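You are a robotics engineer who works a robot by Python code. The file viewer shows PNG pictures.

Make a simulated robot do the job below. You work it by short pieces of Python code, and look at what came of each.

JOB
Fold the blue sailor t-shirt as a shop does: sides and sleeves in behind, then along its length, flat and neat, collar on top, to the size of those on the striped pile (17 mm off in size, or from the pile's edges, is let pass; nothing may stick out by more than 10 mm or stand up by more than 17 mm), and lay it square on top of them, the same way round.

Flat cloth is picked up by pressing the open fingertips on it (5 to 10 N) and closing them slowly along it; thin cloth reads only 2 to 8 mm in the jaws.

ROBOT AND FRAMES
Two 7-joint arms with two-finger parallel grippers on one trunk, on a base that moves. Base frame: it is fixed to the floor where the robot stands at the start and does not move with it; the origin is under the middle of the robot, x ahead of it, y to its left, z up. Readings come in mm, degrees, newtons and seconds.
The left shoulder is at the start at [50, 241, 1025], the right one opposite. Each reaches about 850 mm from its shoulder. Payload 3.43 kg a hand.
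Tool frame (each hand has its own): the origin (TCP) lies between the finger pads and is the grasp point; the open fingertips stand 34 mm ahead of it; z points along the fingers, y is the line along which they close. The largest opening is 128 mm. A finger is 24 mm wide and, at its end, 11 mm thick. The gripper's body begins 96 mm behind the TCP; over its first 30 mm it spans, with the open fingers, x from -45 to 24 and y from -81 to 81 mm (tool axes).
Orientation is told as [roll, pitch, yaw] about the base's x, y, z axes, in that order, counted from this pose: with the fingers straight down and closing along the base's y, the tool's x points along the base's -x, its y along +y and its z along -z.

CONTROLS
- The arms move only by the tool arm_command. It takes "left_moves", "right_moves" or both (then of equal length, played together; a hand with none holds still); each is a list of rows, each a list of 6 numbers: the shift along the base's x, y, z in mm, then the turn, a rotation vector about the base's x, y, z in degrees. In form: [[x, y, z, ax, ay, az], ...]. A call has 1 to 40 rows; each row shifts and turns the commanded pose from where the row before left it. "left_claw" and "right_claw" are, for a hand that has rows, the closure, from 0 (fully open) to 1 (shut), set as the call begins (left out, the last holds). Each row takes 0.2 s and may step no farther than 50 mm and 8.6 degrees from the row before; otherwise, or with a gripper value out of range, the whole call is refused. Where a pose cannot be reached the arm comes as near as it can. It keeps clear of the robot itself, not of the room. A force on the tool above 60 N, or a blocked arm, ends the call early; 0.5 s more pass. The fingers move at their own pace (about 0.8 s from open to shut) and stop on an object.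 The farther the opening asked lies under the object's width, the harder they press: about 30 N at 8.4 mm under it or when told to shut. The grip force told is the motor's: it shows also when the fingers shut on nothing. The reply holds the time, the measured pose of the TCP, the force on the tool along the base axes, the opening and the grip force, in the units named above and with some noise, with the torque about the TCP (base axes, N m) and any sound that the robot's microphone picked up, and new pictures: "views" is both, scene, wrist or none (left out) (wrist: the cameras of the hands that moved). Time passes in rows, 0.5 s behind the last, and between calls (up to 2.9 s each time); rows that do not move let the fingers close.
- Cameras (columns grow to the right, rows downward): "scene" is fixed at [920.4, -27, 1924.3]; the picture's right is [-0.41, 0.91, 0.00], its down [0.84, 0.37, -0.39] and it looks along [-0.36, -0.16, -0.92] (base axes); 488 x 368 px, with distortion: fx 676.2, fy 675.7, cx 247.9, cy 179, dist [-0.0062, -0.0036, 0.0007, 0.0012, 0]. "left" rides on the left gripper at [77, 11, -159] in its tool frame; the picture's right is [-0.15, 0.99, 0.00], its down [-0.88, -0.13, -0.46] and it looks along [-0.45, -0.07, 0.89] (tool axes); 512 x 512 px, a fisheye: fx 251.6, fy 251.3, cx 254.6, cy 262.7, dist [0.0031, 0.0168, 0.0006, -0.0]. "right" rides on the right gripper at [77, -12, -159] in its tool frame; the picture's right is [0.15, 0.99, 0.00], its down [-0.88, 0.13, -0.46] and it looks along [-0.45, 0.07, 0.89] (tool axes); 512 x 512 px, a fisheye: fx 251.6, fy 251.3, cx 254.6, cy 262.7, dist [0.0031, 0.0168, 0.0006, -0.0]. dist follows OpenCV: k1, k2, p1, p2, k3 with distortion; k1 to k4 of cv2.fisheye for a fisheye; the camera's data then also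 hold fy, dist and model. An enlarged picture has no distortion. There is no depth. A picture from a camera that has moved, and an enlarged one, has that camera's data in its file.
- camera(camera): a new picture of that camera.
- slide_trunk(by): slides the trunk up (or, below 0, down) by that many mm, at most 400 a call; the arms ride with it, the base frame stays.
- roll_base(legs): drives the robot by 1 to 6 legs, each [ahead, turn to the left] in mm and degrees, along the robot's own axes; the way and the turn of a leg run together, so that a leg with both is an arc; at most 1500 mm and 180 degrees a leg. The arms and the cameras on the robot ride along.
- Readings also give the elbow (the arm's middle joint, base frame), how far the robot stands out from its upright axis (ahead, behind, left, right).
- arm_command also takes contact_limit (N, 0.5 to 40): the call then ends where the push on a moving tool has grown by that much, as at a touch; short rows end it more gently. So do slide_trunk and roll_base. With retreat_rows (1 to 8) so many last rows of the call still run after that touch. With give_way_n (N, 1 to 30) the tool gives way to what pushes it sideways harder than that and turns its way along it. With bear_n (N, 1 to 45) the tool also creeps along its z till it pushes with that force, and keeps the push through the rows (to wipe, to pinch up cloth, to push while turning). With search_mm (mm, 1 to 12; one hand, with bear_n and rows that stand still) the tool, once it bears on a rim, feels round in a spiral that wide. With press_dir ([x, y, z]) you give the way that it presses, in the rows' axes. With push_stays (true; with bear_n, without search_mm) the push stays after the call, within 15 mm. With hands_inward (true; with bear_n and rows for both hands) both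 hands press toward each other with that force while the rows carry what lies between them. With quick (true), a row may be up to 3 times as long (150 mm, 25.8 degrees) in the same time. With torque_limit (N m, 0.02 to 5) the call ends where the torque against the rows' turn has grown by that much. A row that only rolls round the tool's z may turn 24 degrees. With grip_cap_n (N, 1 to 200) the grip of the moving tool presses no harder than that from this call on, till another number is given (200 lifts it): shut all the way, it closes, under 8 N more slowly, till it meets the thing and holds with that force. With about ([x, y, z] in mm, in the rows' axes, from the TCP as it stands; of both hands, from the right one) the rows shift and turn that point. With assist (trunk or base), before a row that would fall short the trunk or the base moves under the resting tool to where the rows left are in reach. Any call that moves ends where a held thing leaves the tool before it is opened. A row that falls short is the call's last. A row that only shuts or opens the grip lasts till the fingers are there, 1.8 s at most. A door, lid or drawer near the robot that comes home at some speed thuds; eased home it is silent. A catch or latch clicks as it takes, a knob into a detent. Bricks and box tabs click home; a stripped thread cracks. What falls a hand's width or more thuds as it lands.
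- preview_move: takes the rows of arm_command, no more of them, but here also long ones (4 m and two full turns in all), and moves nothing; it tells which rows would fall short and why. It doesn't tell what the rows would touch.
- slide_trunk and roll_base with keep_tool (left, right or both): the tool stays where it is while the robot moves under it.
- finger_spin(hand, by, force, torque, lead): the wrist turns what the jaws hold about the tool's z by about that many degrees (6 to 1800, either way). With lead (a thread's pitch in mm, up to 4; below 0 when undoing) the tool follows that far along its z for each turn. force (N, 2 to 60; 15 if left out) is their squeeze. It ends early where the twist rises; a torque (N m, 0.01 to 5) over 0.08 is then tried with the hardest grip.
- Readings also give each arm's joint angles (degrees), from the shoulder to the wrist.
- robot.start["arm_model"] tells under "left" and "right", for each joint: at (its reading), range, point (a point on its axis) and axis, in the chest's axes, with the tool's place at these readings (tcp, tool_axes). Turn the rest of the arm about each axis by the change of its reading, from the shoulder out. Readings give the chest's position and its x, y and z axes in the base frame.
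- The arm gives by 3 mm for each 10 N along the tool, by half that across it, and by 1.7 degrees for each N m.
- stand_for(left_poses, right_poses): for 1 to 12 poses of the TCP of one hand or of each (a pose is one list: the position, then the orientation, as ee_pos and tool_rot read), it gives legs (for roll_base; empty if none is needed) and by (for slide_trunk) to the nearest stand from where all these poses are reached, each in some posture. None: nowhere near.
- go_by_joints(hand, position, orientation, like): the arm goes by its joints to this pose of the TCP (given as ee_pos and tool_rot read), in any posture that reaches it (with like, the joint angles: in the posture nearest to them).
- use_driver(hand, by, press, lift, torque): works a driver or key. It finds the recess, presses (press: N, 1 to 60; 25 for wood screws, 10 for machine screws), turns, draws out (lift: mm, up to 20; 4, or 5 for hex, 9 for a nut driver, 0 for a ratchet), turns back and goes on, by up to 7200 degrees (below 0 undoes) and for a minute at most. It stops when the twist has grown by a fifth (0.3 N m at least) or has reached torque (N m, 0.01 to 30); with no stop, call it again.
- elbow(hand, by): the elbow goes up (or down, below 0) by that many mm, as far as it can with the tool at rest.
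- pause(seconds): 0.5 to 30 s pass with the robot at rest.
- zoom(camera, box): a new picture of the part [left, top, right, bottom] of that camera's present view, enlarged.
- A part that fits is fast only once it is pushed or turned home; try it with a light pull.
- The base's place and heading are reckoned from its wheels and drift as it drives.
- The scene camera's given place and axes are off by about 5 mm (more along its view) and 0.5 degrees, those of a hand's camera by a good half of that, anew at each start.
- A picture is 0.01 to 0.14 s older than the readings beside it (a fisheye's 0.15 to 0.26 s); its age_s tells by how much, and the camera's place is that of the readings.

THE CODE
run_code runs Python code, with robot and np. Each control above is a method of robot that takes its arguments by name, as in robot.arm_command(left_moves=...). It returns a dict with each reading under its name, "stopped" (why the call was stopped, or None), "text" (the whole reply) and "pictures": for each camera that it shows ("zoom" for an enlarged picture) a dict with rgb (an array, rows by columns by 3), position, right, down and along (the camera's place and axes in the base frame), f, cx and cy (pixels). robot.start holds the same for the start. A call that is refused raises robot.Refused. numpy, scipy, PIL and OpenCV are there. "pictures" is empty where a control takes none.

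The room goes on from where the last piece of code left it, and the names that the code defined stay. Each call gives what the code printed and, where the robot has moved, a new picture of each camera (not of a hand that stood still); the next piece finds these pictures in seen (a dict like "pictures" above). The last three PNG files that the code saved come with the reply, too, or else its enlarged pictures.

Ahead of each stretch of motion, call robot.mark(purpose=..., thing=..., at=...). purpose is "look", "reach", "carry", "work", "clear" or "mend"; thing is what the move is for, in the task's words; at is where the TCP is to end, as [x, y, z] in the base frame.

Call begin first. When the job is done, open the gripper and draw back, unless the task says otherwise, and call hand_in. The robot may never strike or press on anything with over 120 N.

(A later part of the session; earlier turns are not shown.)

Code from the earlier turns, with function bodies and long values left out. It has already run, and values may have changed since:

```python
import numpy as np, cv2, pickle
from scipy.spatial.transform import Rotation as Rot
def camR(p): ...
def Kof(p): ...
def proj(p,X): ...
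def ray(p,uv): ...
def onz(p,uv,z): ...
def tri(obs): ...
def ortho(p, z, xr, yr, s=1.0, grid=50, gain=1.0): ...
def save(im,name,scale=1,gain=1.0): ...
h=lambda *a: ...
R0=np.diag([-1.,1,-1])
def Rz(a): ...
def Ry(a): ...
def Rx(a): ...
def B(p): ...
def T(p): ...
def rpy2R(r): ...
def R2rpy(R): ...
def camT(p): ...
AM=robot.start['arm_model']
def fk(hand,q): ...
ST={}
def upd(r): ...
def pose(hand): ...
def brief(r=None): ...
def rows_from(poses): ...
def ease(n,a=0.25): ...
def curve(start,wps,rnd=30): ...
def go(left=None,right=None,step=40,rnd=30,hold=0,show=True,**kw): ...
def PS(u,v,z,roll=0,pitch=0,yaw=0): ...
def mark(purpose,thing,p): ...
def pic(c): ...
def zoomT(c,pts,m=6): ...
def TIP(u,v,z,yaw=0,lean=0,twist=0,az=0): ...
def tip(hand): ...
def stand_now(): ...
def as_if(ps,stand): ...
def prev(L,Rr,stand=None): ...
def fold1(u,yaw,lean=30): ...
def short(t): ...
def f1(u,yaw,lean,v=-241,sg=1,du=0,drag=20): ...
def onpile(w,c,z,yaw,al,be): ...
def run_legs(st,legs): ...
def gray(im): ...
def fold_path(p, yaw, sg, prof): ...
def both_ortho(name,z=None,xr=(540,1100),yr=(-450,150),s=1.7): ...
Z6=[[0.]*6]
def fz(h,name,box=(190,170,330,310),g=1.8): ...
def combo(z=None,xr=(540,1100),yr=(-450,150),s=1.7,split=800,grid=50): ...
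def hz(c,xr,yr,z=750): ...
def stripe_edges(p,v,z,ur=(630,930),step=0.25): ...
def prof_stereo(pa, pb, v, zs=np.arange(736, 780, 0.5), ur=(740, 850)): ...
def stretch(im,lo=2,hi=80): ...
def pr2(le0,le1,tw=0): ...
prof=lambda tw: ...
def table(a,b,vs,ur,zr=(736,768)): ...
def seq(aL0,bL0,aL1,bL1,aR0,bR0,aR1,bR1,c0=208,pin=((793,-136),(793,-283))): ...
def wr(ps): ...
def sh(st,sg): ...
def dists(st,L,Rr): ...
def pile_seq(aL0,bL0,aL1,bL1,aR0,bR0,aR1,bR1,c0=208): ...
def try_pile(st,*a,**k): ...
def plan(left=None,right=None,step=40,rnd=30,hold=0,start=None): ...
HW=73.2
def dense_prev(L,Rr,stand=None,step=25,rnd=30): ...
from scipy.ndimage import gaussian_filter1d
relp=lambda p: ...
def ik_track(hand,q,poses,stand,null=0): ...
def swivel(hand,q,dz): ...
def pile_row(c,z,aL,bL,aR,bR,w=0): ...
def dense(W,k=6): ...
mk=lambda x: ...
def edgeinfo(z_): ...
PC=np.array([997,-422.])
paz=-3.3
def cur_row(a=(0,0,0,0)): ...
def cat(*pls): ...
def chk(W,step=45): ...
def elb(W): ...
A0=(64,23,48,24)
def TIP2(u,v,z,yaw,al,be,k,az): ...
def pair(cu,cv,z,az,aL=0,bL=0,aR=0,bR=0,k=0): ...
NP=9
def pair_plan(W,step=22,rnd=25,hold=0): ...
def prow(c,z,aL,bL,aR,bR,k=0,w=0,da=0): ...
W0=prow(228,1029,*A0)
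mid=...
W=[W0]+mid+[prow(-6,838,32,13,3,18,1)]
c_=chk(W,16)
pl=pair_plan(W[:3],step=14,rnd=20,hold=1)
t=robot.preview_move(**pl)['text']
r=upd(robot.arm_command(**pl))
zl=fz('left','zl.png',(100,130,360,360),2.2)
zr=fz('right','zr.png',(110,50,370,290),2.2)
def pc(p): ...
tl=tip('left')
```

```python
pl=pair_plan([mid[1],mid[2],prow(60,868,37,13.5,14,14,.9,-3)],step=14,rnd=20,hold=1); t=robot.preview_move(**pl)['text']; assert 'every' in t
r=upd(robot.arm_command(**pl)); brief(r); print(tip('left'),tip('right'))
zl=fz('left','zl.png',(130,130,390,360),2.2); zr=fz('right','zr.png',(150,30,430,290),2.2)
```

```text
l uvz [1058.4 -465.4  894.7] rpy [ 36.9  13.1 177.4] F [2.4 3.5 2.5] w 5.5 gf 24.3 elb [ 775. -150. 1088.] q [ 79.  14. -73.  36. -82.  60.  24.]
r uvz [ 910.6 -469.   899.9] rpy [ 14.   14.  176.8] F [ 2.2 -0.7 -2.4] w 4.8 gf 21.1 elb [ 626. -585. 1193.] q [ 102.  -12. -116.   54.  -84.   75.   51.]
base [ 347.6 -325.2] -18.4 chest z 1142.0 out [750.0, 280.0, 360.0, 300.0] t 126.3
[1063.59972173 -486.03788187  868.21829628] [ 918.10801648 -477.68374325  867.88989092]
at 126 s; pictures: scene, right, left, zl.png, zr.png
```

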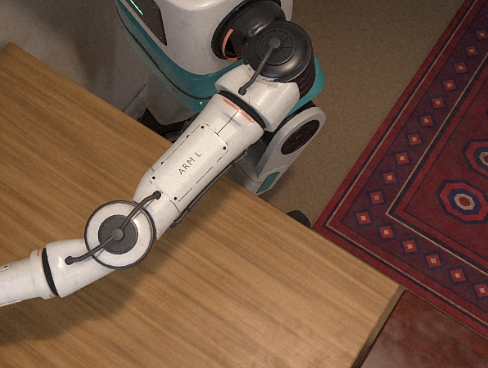

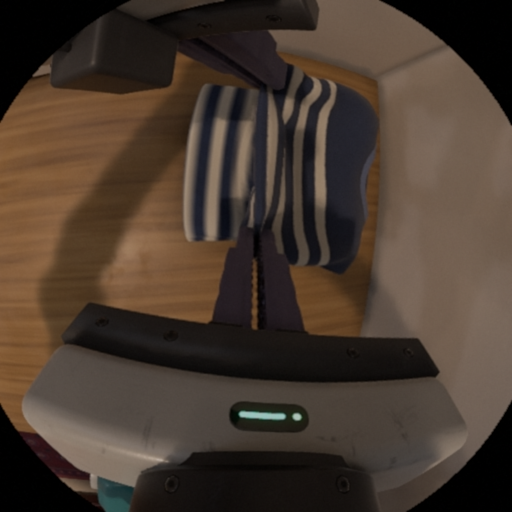

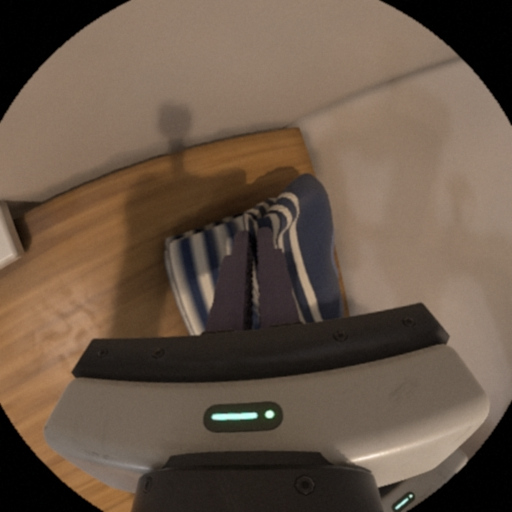

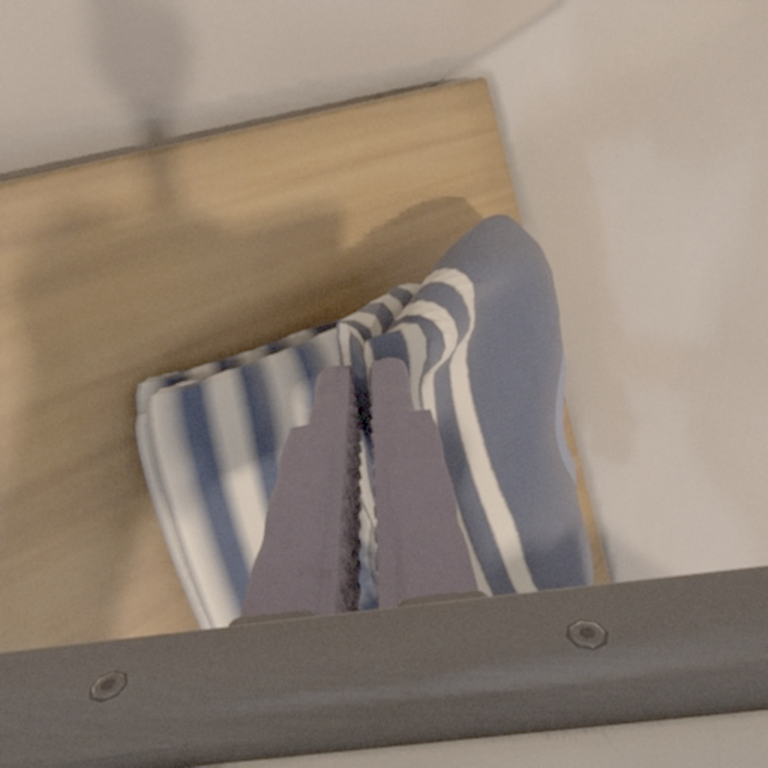

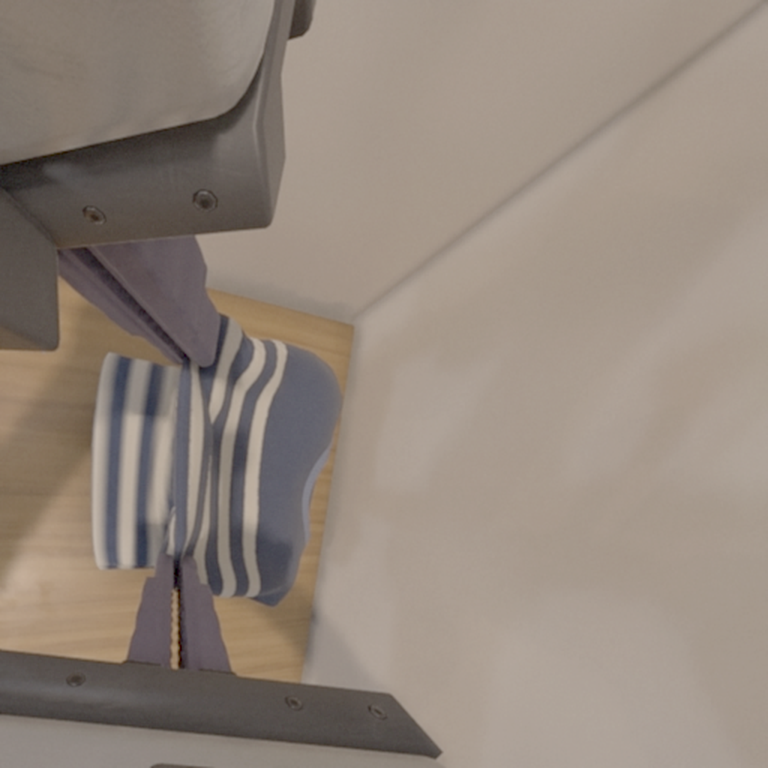

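```python
def camP(p):
    """camera in pile coordinates: x = w (far +), y = -c"""
    q=dict(p); Q=Rz(-paz); q['position']=Q@(np.array(p['position'])-np.array([PC[0],PC[1],0]))
    for k in('right','down','along'): q[k]=Q@np.array(p[k])
    return q
def pbox(z=825): return [list((np.array([PC[0],PC[1],0])+Rz(paz)@np.array([w,-c,0]))[:2])+[z] for w in(-125,135) for c in(-25,250)]
def portho(p,z,gain=2.0):
    im=ortho(camP(p),z,(-140,150),(-270,40),3,20,gain=gain)
    f=lambda w,c:(int((40+c)*3),int((150-w)*3))
    cv2.polylines(im,[np.array([f(-90,0),f(-90,220),f(89,220),f(89,0)])],True,(255,60,60),1); return im
zR=zoomT('right',pbox()); zL=zoomT('left',pbox())
save(portho(zR,830),'oR.png'); save(portho(zL,830),'oL.png')
zr=fz('right','zr.png',(230,55,390,285),2.2)
print(camP(zR)['position'],camP(zL)['position'])
```

```text
[ -45.62768469   -2.96809316 1065.2       ] [ 107.91558895   47.01423492 1043.1       ]
at 126 s; pictures: oR.png, oL.png, zr.png
```

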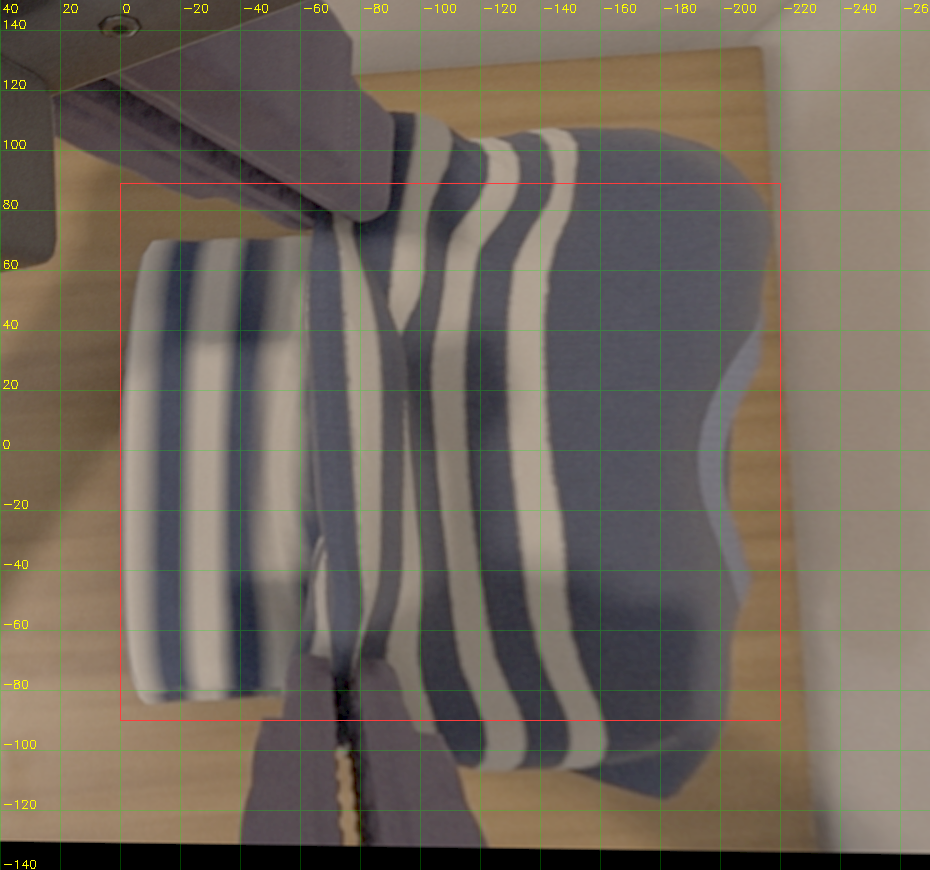

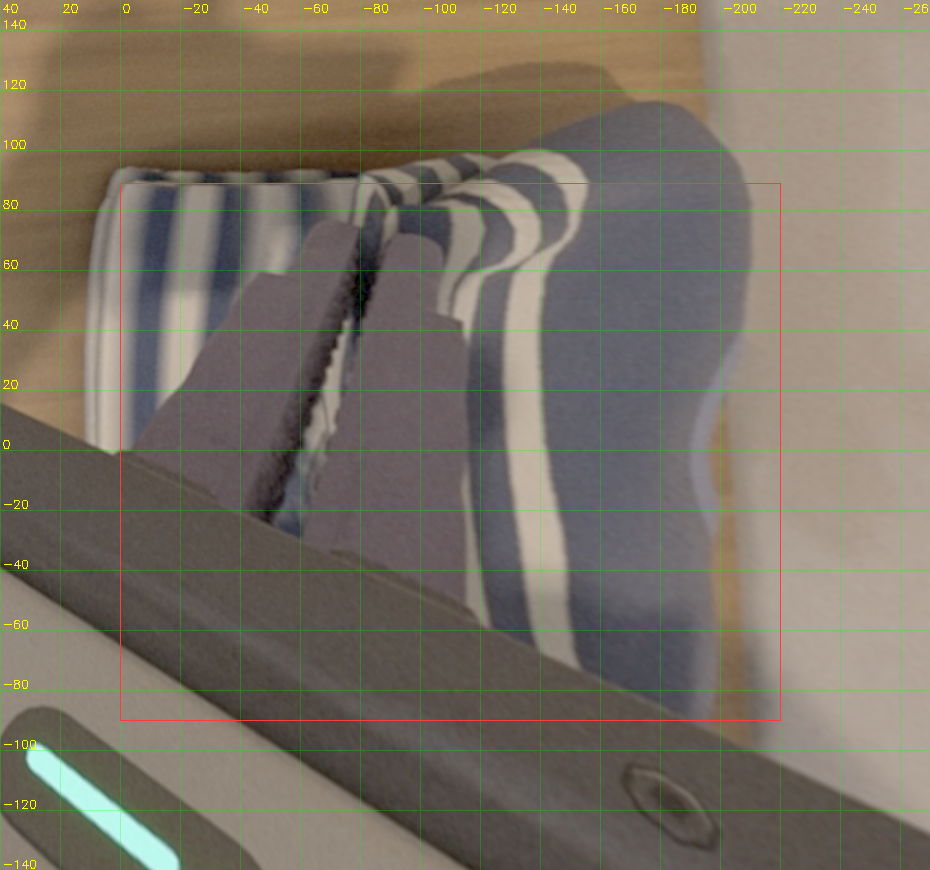

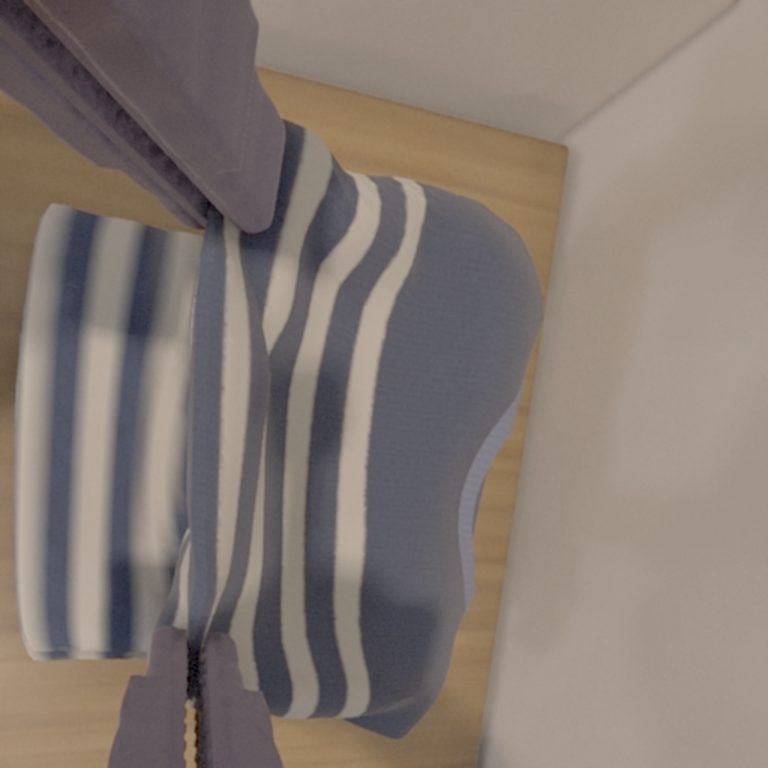

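```python
Wc=prow(60,868,37,13.5,14,14,.9,-3)
pl=pair_plan([Wc,prow(30,848,33,13,10,14,1,-2),prow(14,824,32,13,8,14,1,-2)],step=10,rnd=15,hold=1); t=robot.preview_move(**pl)['text']; print(t); assert 'every' in t
r=upd(robot.arm_command(**pl)); brief(r); print(pc(tip('left')),pc(tip('right')))
zR=zoomT('right',pbox()); zL=zoomT('left',pbox())
save(portho(zR,822),'oR.png'); save(portho(zL,822),'oL.png')
zr=fz('right','zr.png',(230,55,430,300),2.2)
print(camP(zR)['position'],camP(zL)['position'])
```

```text
every row is in reach
l uvz [1061.9 -421.   852.1] rpy [ 32.4  13.  176.4] F [1.8 4.2 2.3] w 5.5 gf 23.7 elb [ 774. -128. 1073.] q [ 76.  18. -75.  38. -83.  59.  22.]
r uvz [ 913.4 -426.9  856.9] rpy [  7.8  14.2 176.9] F [ 0.1 -0.6 -1.5] w 4.8 gf 21.3 elb [ 630. -571. 1163.] q [  96.  -14. -116.   50.  -84.   70.   51.]
base [ 347.6 -325.2] -18.4 chest z 1142.0 out [750.0, 280.0, 380.0, 300.0] t 128.4
[ 71.  14. 824.] [-75.  14. 824.]
[ -46.85799349   22.42179341 1026.5       ] [ 109.31888351   80.00636677 1006.5       ]
at 130 s; pictures: scene, right, left, oR.png, oL.png, zr.png
```

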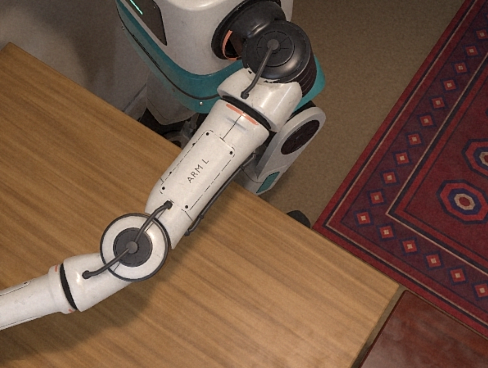

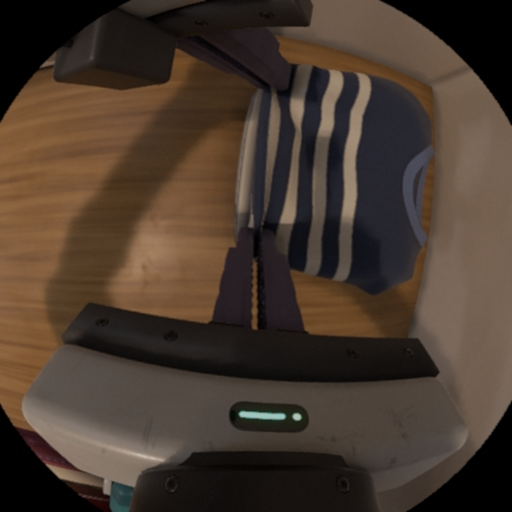

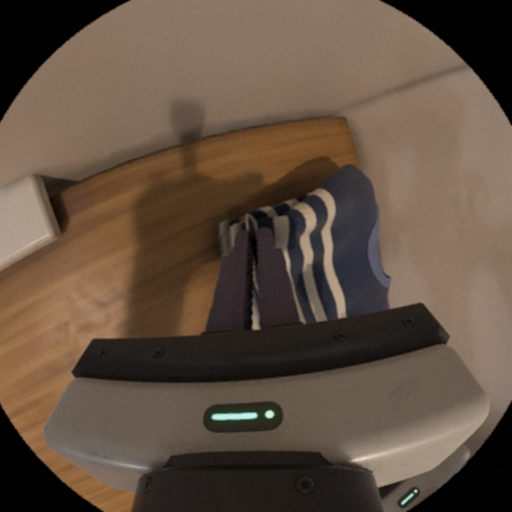

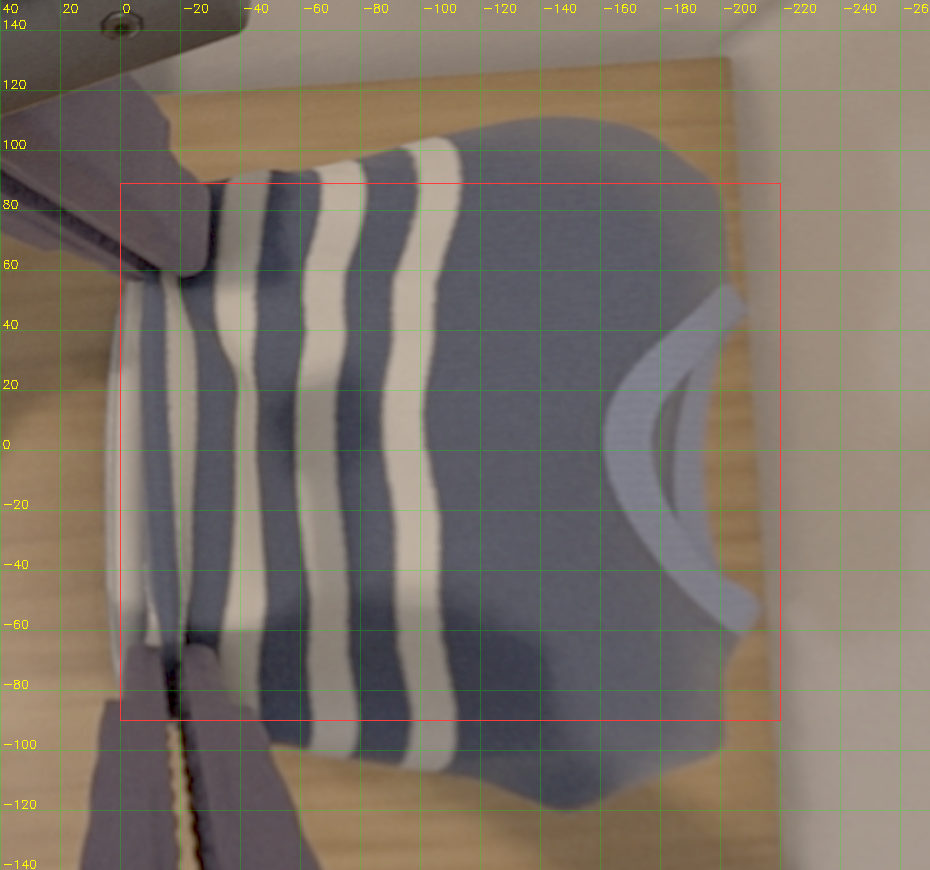

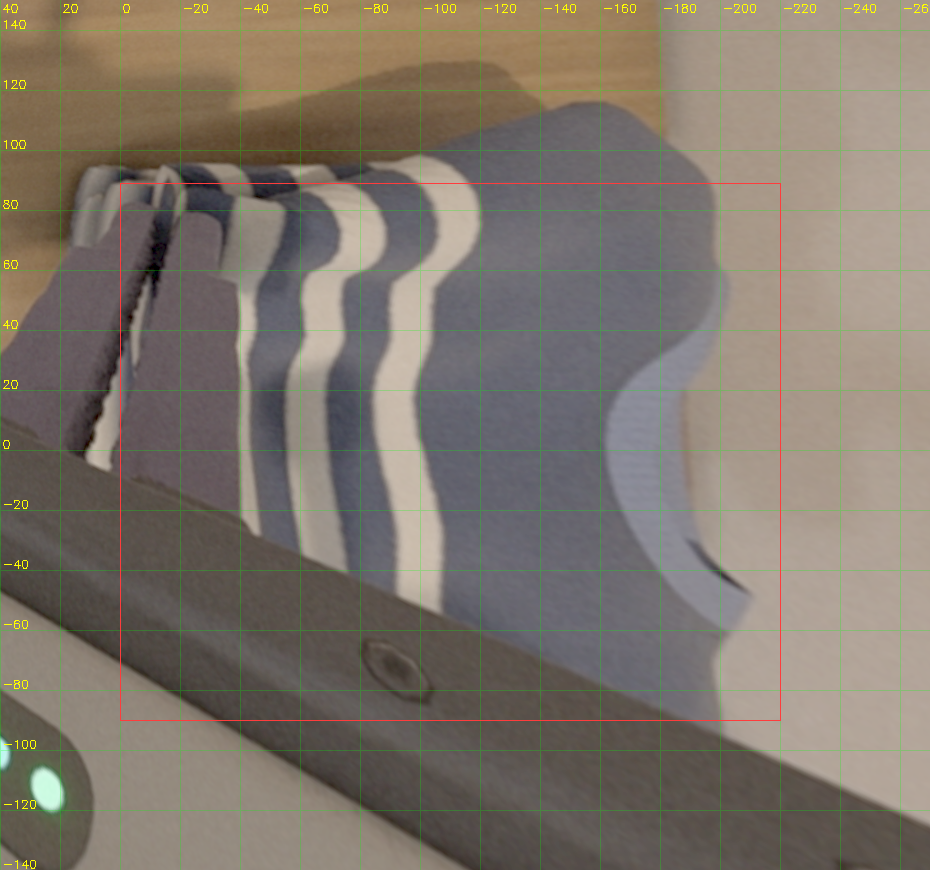

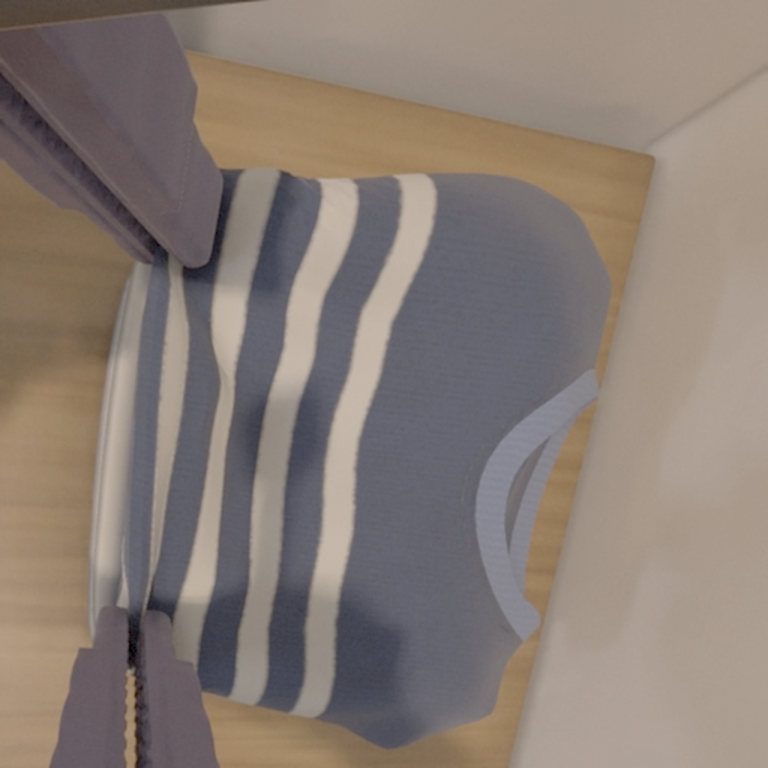

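```python
Wc=prow(14,824,32,13,8,14,1,-2)
W=[Wc,prow(25,900,32,14,10,14,1,-2),prow(25,990,25,14,8,14,1,-30),(845,-440,1030,-90,0,0,0,0,1)]
print(chk(W,28),dists(stand_now(),*zip(*[pair(*w) for w in W])),elb(W))
pl=pair_plan(W,step=26,rnd=40); t=robot.preview_move(**pl)['text']; assert 'every' in t
mark('mend','blue sailor t-shirt, back to the table to refold',pair(*W[-1])[0][0])
r=upd(robot.arm_command(**pl)); brief(r)
r=upd(robot.roll_base(legs=[[-12,21]])); brief(r); print(cur_row())
```

```text
(13, 'every row is in reach') ([589, 581, 566, 576], [571, 568, 549, 496]) (-669, 40)
l uvz [ 918.1 -439.9 1064.4] rpy [-2.000e-01  1.000e-01 -1.799e+02] F [-1.   1.  -0.4] w 5.2 gf 23.3 elb [ 759. -197. 1222.] q [104.   5. -84.  46. -84. 105.  61.]
r uvz [ 771.4 -439.4 1064.4] rpy [  0.2  -0.5 179.9] F [ 1.2 -0.6 -0.5] w 4.8 gf 21.3 elb [ 577. -667. 1286.] q [118.   6. -98.  79. -61.  91.  53.]
base [ 347.6 -325.2] -18.4 chest z 1142.6 out [680.0, 280.0, 310.0, 320.0] t 136.3
l uvz [ 911.7 -232.3 1063.7] rpy [-2.000e-01  1.000e-01 -1.595e+02] F [-1.2  1.   0.1] w 5.2 gf 22.8 elb [ 679.  -61. 1222.] q [104.   5. -85.  46. -84. 105.  61.]
r uvz [ 774.  -282.9 1064.1] rpy [ 1.000e-01 -2.000e-01 -1.594e+02] F [ 1.1  0.4 -1. ] w 4.8 gf 21.4 elb [ 671. -564. 1286.] q [118.   6. -98.  79. -62.  91.  53.]
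base [ 333.4 -322.5] 2.2 chest z 1142.6 out [680.0, 280.0, 310.0, 320.0] t 138.2
(np.float64(842.8059650497205), np.float64(-257.60949365187946), np.float64(1029.9002589242677), np.float64(-69.74622422083006), 0, 0, 0, 0)
at 138 s; pictures: scene, right, left
```

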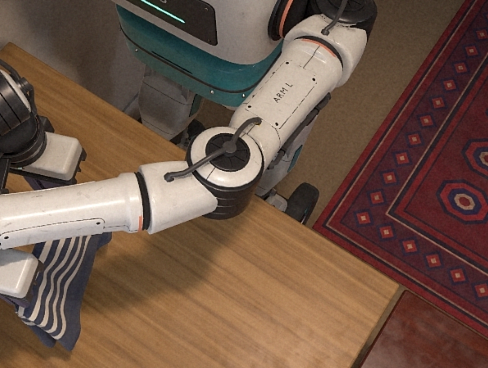

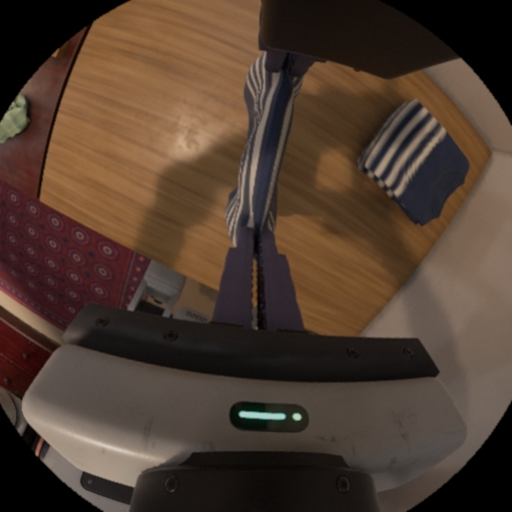

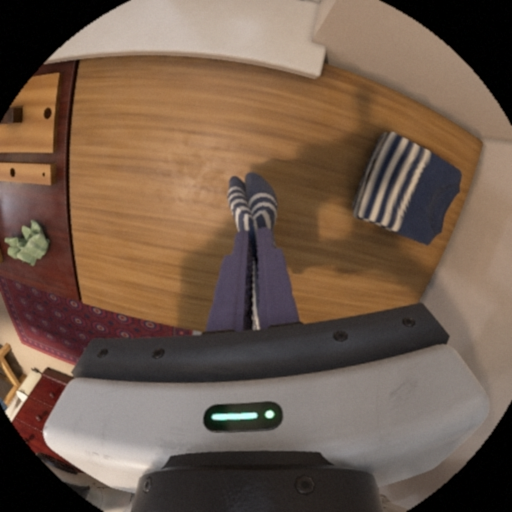

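```python
import time
import inspect
brief()
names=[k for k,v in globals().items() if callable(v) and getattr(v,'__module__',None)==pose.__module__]
print(names)
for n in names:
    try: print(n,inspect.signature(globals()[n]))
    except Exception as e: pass
for c in('scene','left','right'):
    p=pic(c); save(p['rgb'],f'now_{c}.png',scale=2 if c=='scene' else 1.5)
```

```text
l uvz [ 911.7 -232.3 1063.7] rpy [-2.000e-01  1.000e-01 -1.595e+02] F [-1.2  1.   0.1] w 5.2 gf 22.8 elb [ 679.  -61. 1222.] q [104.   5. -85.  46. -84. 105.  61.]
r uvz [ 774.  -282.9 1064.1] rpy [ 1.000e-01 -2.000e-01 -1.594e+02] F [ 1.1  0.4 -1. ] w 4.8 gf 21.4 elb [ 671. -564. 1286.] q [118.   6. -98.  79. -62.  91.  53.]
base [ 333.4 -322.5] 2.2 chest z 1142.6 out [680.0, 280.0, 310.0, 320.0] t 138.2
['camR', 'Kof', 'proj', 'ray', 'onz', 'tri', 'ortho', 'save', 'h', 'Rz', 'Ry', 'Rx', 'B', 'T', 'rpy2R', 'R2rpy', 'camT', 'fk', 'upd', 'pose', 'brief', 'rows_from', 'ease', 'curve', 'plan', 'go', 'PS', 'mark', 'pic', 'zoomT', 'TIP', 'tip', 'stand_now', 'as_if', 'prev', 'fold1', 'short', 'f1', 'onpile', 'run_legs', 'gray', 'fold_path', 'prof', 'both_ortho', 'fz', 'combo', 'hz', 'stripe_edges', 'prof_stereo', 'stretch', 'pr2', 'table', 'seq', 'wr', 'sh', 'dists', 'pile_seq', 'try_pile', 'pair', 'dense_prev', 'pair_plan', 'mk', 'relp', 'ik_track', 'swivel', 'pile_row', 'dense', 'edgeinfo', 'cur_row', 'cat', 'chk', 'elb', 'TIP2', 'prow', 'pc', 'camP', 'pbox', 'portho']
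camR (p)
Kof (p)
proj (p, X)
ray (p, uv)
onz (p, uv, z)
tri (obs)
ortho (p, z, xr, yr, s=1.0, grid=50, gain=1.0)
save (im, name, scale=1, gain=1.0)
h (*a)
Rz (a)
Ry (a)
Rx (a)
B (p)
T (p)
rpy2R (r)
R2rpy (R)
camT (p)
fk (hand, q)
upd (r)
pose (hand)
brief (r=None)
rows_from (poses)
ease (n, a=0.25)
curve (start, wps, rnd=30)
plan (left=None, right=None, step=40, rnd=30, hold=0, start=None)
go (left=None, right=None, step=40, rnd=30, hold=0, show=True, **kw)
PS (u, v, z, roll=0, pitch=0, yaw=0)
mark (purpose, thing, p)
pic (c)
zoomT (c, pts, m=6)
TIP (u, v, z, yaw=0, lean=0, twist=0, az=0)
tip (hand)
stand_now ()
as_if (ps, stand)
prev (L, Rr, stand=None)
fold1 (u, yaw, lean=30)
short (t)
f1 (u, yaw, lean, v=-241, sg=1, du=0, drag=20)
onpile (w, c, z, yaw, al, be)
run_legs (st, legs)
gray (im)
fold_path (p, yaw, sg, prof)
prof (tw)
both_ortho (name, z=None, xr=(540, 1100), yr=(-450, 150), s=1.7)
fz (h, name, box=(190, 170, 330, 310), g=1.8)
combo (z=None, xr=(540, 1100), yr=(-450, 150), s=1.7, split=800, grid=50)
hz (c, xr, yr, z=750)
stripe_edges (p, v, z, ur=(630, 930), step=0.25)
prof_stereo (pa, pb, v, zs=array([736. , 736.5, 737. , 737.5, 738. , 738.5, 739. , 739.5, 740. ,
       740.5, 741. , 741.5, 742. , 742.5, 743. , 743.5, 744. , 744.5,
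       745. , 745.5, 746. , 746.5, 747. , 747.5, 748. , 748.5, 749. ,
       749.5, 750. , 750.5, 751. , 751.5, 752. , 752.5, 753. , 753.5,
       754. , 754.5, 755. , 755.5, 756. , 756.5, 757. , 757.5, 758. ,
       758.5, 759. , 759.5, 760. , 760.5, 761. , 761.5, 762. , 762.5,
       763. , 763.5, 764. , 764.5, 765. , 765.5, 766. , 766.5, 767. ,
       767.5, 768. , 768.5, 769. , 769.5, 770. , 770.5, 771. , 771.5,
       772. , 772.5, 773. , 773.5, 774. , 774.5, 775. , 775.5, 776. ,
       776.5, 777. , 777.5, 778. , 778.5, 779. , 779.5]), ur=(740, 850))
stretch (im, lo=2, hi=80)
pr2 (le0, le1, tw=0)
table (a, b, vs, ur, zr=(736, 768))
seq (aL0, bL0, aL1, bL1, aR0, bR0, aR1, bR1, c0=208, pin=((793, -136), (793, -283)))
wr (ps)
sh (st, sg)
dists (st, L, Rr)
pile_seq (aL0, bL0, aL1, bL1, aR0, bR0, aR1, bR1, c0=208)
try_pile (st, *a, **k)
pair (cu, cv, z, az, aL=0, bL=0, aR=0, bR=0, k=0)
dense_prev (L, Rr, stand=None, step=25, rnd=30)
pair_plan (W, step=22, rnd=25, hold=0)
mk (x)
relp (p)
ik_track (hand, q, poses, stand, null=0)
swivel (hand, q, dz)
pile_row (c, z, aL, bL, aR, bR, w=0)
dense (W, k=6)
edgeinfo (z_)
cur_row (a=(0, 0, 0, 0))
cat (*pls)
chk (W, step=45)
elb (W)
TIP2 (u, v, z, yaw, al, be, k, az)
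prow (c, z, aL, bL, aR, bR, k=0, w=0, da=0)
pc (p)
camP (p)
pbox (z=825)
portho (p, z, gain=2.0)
at 140 s; pictures: now_scene.png, now_left.png, now_right.png
```

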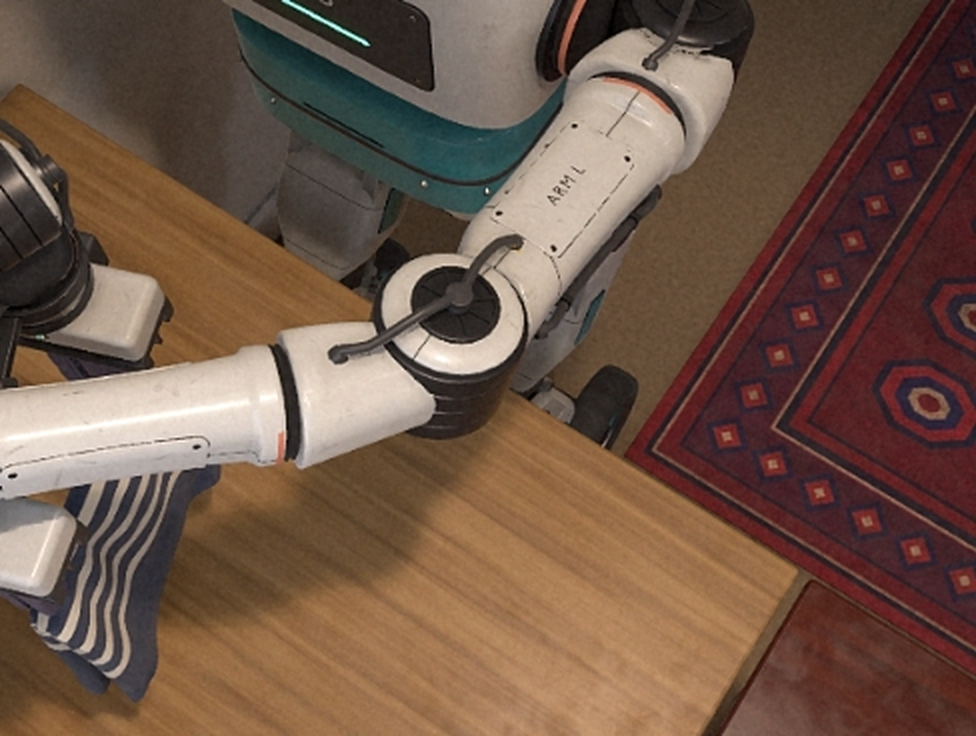

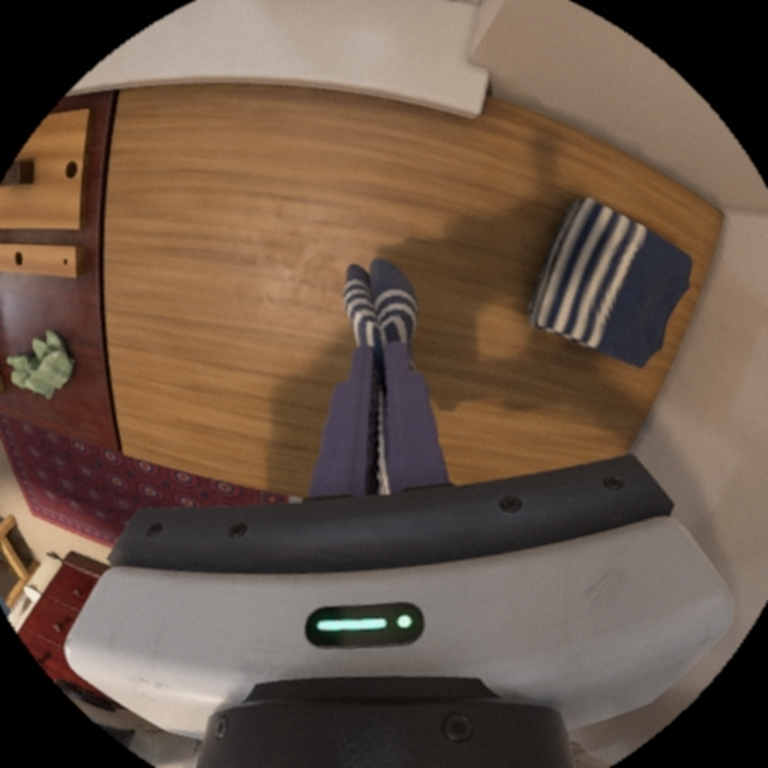

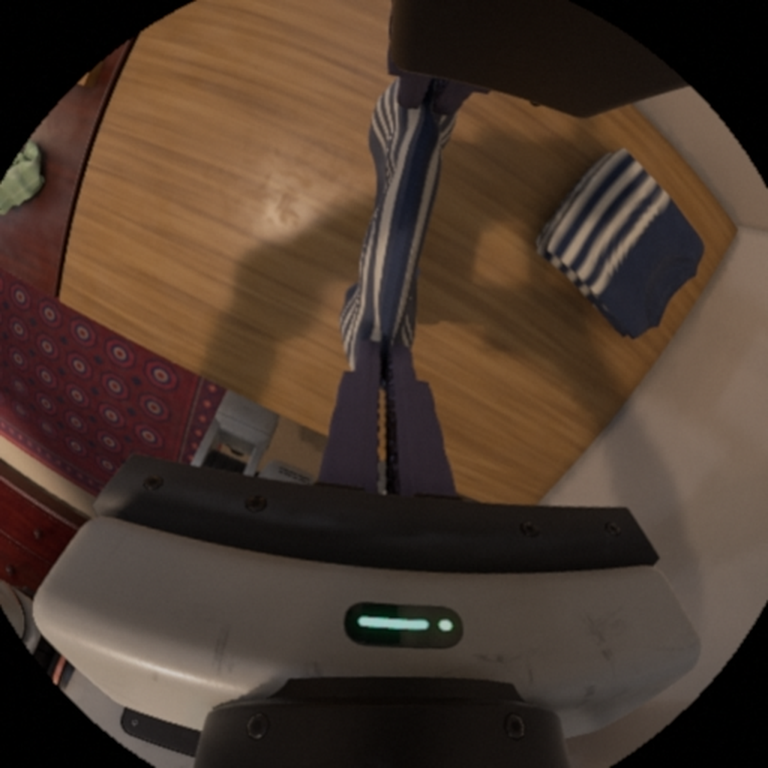

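```python
st=stand_now(); print(st)
print(wr(TIP(0,0,0)), sh(st,1), sh(st,-1))
for h_ in('left','right'):
    print(h_,np.round(AM[h_]['range']).tolist())
print(ST.keys())
print(robot.start['text'][:3000])
print(cur_row())
print(pair(*cur_row()[:4])[0][0],pose('left')[0])
```

```text
(np.float64(333.4082586450318), np.float64(-322.4793529317614), 2.2, 1142.6)
[  0.   0. 270.] [ 374.11226491  -79.53774704 1142.6       ] [ 392.63054402 -561.58217792 1142.6       ]
left [[-66.0, 170.0], [-23.0, 147.0], [-147.0, 147.0], [2.0, 144.0], [-164.0, 164.0], [-115.0, 115.0], [-172.0, 172.0]]
right [[-66.0, 170.0], [-23.0, 147.0], [-147.0, 147.0], [2.0, 144.0], [-164.0, 164.0], [-115.0, 115.0], [-172.0, 172.0]]
dict_keys(['stopped', 'time', 'left_ee_pos', 'left_tool_rot', 'left_contact_force', 'left_moment', 'left_gripper_width', 'left_grasp_force', 'left_joint angles', 'left_elbow', 'right_ee_pos', 'right_tool_rot', 'right_contact_force', 'right_moment', 'right_gripper_width', 'right_grasp_force', 'right_joint angles', 'right_elbow', 'trunk travel left (down, up)', 'robot x, y, heading', 'stands out', 'chest position', 'chest axes', 'arm_model', "right joints allow a turn about the tool's z of", "left joints allow a turn about the tool's z of", 'stops so far', 'stopped in leg 2', 'left_mean force', 'right_mean force', 'the trunk leant on something, up to 44 N', 'stopped in leg 4'])
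time: 0.0
left_ee_pos: [440.4, -19.8, 1017.5]
left_tool_rot: [-0.1, 0.0, 0.2]
left_contact_force: [0.0, 0.0, 0.0]
left_moment: [0.0, 0.0, 0.0]
left_gripper_width: 128.0
left_grasp_force: 0.1
left_joint angles: [124.6, 4.3, -96.5, 70.2, -56.2, 98.1, -113.4]
left_elbow: [307.0, 245.0, 1199.0]
right_ee_pos: [338.3, -281.8, 982.7]
right_tool_rot: [0.0, 0.0, 0.0]
right_contact_force: [0.0, 0.0, 0.0]
right_moment: [0.0, 0.0, 0.0]
right_gripper_width: 128.0
right_grasp_force: 0.1
right_joint angles: [150.3, 60.6, -121.6, 117.7, -55.8, 98.2, -128.4]
right_elbow: [142.0, -503.0, 1165.0]
trunk travel left (down, up): [-196.0, 205.0]
robot x, y, heading: [2.3, -2.4, 0.0]
stands out: [480.0, 280.0, 310.0, 570.0]
chest position: [0.0, 0.0, 1025.0]
chest axes: [[1.0, 0.0, 0.0], [0.0, 1.0, 0.0], [0.0, 0.0, 1.0]]
(np.float64(842.8059650497205), np.float64(-257.60949365187946), np.float64(1029.9002589242677), np.float64(-69.74622422083006), 0, 0, 0, 0)
[ 911.47990107 -232.26919942 1063.90025892] [ 911.71668477 -232.30860231 1063.7       ]
at 140 s; pictures: none, as the robot has not moved
```

```python
src='''
PHI=15.; M0=np.array([700.,-205.,0])
def Wp(a,l,z=0): return M0+Rz(PHI)@np.array([a,l,z],float)
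def Wi(p): return (np.asarray(p,float)-M0)@Rz(PHI)
def HP(a,l,z,yaw,la=0,ll=0):
    p=Wp(a,l,z); return TIP(p[0],p[1],p[2],yaw,ll,-la,PHI)
def wtip(h): return Wi(tip(h))
def camW(p):
    q=dict(p); q['position']=Wi(p['position'])
    for k in('right','down','along'): q[k]=np.asarray(p[k],float)@Rz(PHI)
    return q
def pv(pl):
    return robot.preview_move(**pl)['text']
def wdist(h,ps,st=None):
    st=st or stand_now(); return round(float(np.linalg.norm(wr(ps)-sh(st,1 if h=='left' else -1))))
def joint_plan(L,R,step=35,rnd=25,hold=0,n=None):
    """waypoints of both hands reached at the same time"""
    from scipy.spatial.transform import Slerp
    from scipy.ndimage import gaussian_filter1d
    Ws={h:[pose(h)]+list(w) for h,w in(('left',L),('right',R)) if w is not None}
    k=len(next(iter(Ws.values())))
    d=[max(max(np.linalg.norm(w[i+1][0]-w[i][0]),Rot.from_matrix(w[i+1][1]@w[i][1].T).magnitude()*180/np.pi*5.0,1e-3) for w in Ws.values()) for i in range(k-1)]
    c=np.concatenate([[0],np.cumsum(d)]); Lt=c[-1]; s=np.linspace(0,Lt,600)
    if n is None:
        n=max(1,int(np.ceil(Lt/step)))
        while True:
            e=ease(n,min(0.25,3.5/n)) if n>2 else np.linspace(0,1,n+1)
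            if np.diff(e).max()*Lt<=step: break
            n+=1
    else: e=ease(n,min(0.25,3.5/n))
    out={}
    for h,w in Ws.items():
        P=np.array([x[0]+34*x[1][:,2] for x in w]); D=np.stack([np.interp(s,c,P[:,j]) for j in range(3)],1)
        if k>2 and rnd>0:
            E=np.concatenate([2*D[0]-D[:0:-1],D,2*D[-1]-D[-2::-1]]); D=gaussian_filter1d(E,min(rnd/2/(Lt/599),120),axis=0)[599:1199]
        sl=Slerp(c,Rot.from_matrix(np.array([x[1] for x in w]))); ps=[]
        for x in e:
            x=min(x*Lt,c[-1]); Rm=sl(x).as_matrix(); ps.append((np.array([np.interp(x,s,D[:,j]) for j in range(3)])-34*Rm[:,2],Rm))
        out[h+'_moves']=rows_from(ps)+[[0.]*6]*hold
    return out
def run(pl,**kw):
    r=upd(robot.arm_command(**pl,**kw)); brief(r)
    print('tips W',wtip('left').round(1),wtip('right').round(1)); return r
'''
open('lib7.py','w').write(src); exec(src)
print(wtip('left'),wtip('right'))
def PR(a,l,z,ll=0,laL=0,laR=0,hw=73.2): return HP(a+hw,l,z,-180,laL,ll),HP(a-hw,l,z,-180,laR,ll)
seqP1=[PR(10,-185,985),PR(0,-195,955),PR(0,-100,860,-8),PR(0,0,758,-20)]
L1=[s[0] for s in seqP1]; R1=[s[1] for s in seqP1]
pl=joint_plan(L1,R1,step=22,rnd=20); print(len(pl['left_moves'])); print(pv(pl))
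print([(wdist('left',a),wdist('right',b)) for a,b in seqP1])
```

```text
[ 197.48231974  -81.05057111 1029.70025892] [  51.16494202  -94.50497316 1030.10025892]
25
right hand would fall short: row 24, 25 (row 24: the arm would meet the robot's body; short by 12.0 mm and 1.0 degrees; no clear posture reaches the last pose from here; it does with the tool turned by [15.0, 1.0, 0.0] degrees about the base axes; with assist the robot looks for a place from which the rows are in reach)
[(547, 354), (542, 334), (445, 376), (395, 495)]
at 140 s; pictures: scene
```

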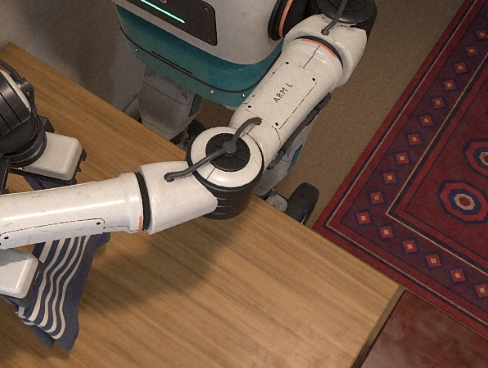

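```python
def sh_(t): return t.split('(')[0][:70]+' | '+(t.split('(')[1][:90] if '(' in t else '')
def dprev(L,R,stand=None,step=150):
    kw={}
    for h,W in(('left',L),('right',R)):
        if W is not None: kw[h+'_moves']=rows_from([pose(h)]+[as_if(w,stand) if stand else w for w in W])
    return robot.preview_move(**kw)['text']
for a0,l1,ll in((0,0,-10),(20,-10,-15),(20,-10,-20),(30,-15,-20)):
    s=[PR(a0+10,l1-185,985),PR(a0,l1-195,955),PR(a0,l1-100,860,-8),PR(a0,l1,758,ll)]
    pl=joint_plan([x[0] for x in s],[x[1] for x in s],step=22,rnd=20); print(a0,l1,ll,sh_(pv(pl)))
print('P4')
s=[PR(0,-200,900),PR(0,-200,745),PR(0,-150,850),PR(0,-70,920),PR(0,0,930),PR(0,70,920),PR(0,140,860),PR(0,200,760)]
for st in[(333,-322,2.2,1142),(333,-322,2.2,1060),(300,-322,15,1100),(300,-322,25,1100),(250,-322,10,1100),(250,-250,0,1100),(300,-150,-10,1100),(300,-100,-20,1100),(280,-50,-25,1100)]:
    print(st,sh_(dprev([x[0] for x in s],[x[1] for x in s],st)))
```

```text
0 0 -10 every row is in reach | 
20 -10 -15 every row is in reach | 
20 -10 -20 right hand would fall short: row 24  | row 24: the arm would meet the robot's body; short by 9.0 mm and 1.0 degrees; the last pos
30 -15 -20 right hand would fall short: row 25  | row 25: the arm would meet the robot's body; short by 5.0 mm and 0.0 degrees; the last pos
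P4
(333, -322, 2.2, 1142) right hand would fall short: row 7, 8  | row 7: the arm would meet the robot's body; short by 88.0 mm and 0.0 degrees; no clear pos
(333, -322, 2.2, 1060) right hand would fall short: row 7, 8  | row 7: the arm would meet the robot's body; short by 91.0 mm and 0.0 degrees; no clear pos
(300, -322, 15, 1100) left hand would fall short: row 1, 2, 3  | row 1: the arm would meet the robot's body; short by 94.0 mm and 6.0 degrees; another post
(300, -322, 25, 1100) left hand would fall short: row 1, 2, 3, 4  | row 1: the arm would meet the robot's body; short by 182.0 mm and 14.0 degrees; another po
(250, -322, 10, 1100) left hand would fall short: row 1, 2, 3  | row 1: the arm would meet the robot's body; short by 104.0 mm and 5.0 degrees; another pos
(250, -250, 0, 1100) left hand would fall short: row 1, 2, 3  | row 1: the arm would meet the robot's body; short by 90.0 mm and 1.0 degrees; another post
(300, -150, -10, 1100) left hand would fall short: row 1, 2, 3  | row 1: the arm would meet the robot's body; short by 78.0 mm and 2.0 degrees; another post
(300, -100, -20, 1100) left hand would fall short: row 1, 2, 3  | row 1: the arm would meet the robot's body; short by 54.0 mm and 5.0 degrees; another post
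(280, -50, -25, 1100) left hand would fall short: row 1, 2, 3  | row 1: the arm is stretched; short by 88.0 mm and 12.0 degrees; another posture of the arm
at 140 s; pictures: scene
```

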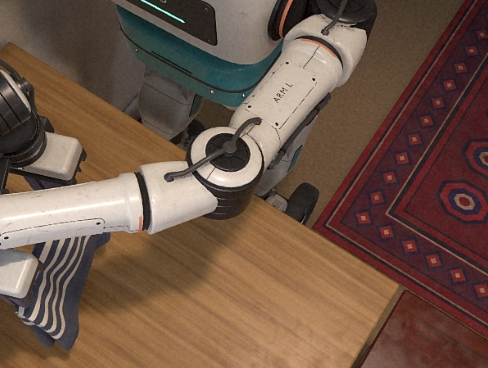

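```python
a0,l1,ll=15,-10,-15
s=[PR(a0+12,l1-182,985),PR(a0,l1-192,953),PR(a0,l1-98,860,-7),PR(a0,l1,758,ll)]
pl=joint_plan([x[0] for x in s],[x[1] for x in s],step=22,rnd=20); print(len(pl['left_moves']),pv(pl))
if 'every row' in pv(pl):
    mark('mend','blue sailor t-shirt',s[-1][0][0])
    r=run(pl)
```

```text
24 every row is in reach
l uvz [ 785.1 -182.8  790.2] rpy [  15.    0. -165.] F [-0.5  1.5  1.4] w 5.2 gf 23.2 elb [ 606.  122. 1075.] q [  74.   42.  -92.  102. -100.   66.   74.]
r uvz [ 643.9 -221.6  791.2] rpy [ 1.470e+01  1.000e-01 -1.652e+02] F [2.4 0.2 1.4] w 4.8 gf 20.8 elb [ 683. -445. 1110.] q [  85.  -16. -108.   85.  -94.   87.   90.]
base [ 333.4 -322.5] 2.3 chest z 1142.7 out [540.0, 280.0, 490.0, 300.0] t 146.1
tips W [ 88.   -9.4 757.4] [-58.5 -10.1 758.3]
at 146 s; pictures: scene, right, left
```

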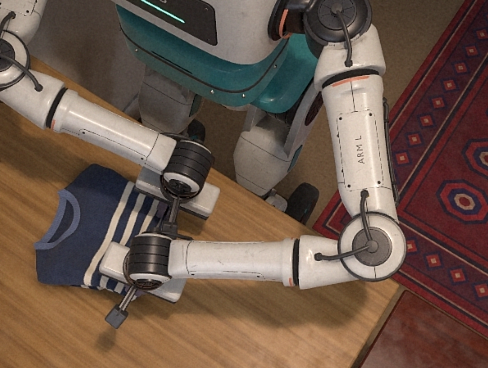

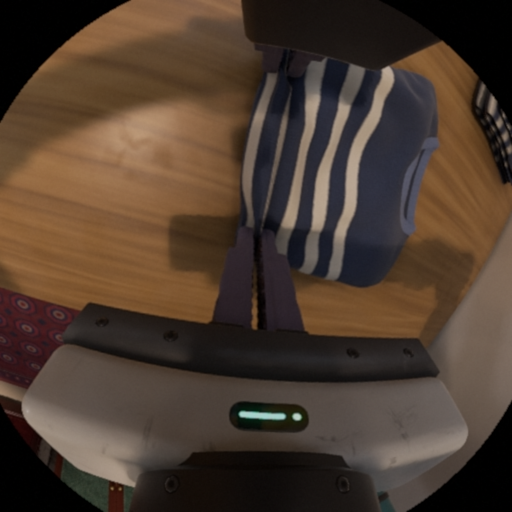

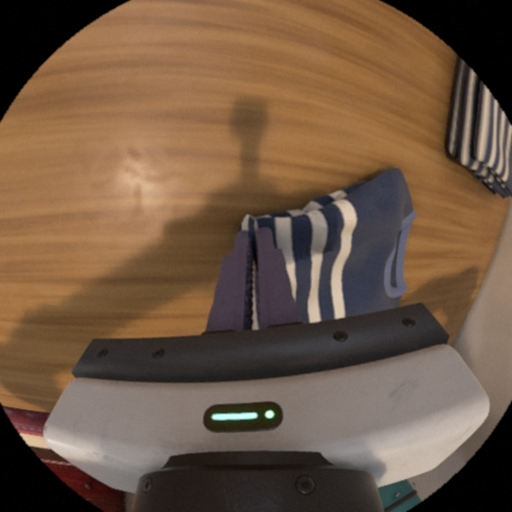

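```python
src='''
def wz(c,ar,lr,z=750,m=6):
    pts=[Wp(a,l,z) for a in np.linspace(*ar,4) for l in np.linspace(*lr,4)]
    return camW(zoomT(c,pts,m))
def wo(c,ar,lr,z=750,s=2.0,gain=1.6,grid=50,name=None):
    p=wz(c,ar,lr,z); im=ortho(p,z,ar,lr,s,grid,gain)
    if name: save(im,name)
    return p,im
'''
open('lib8.py','w').write(src); exec(src)
ar=(-140,180); lr=(-280,40)
ps_,_=wo('scene',ar,lr,752,2.5,name='a.png')
pl_,_=wo('left',ar,lr,752,2.5,name='b.png')
pr_,_=wo('right',ar,lr,752,2.5,name='c.png')
```

```text
at 146 s; pictures: a.png, b.png, c.png
```

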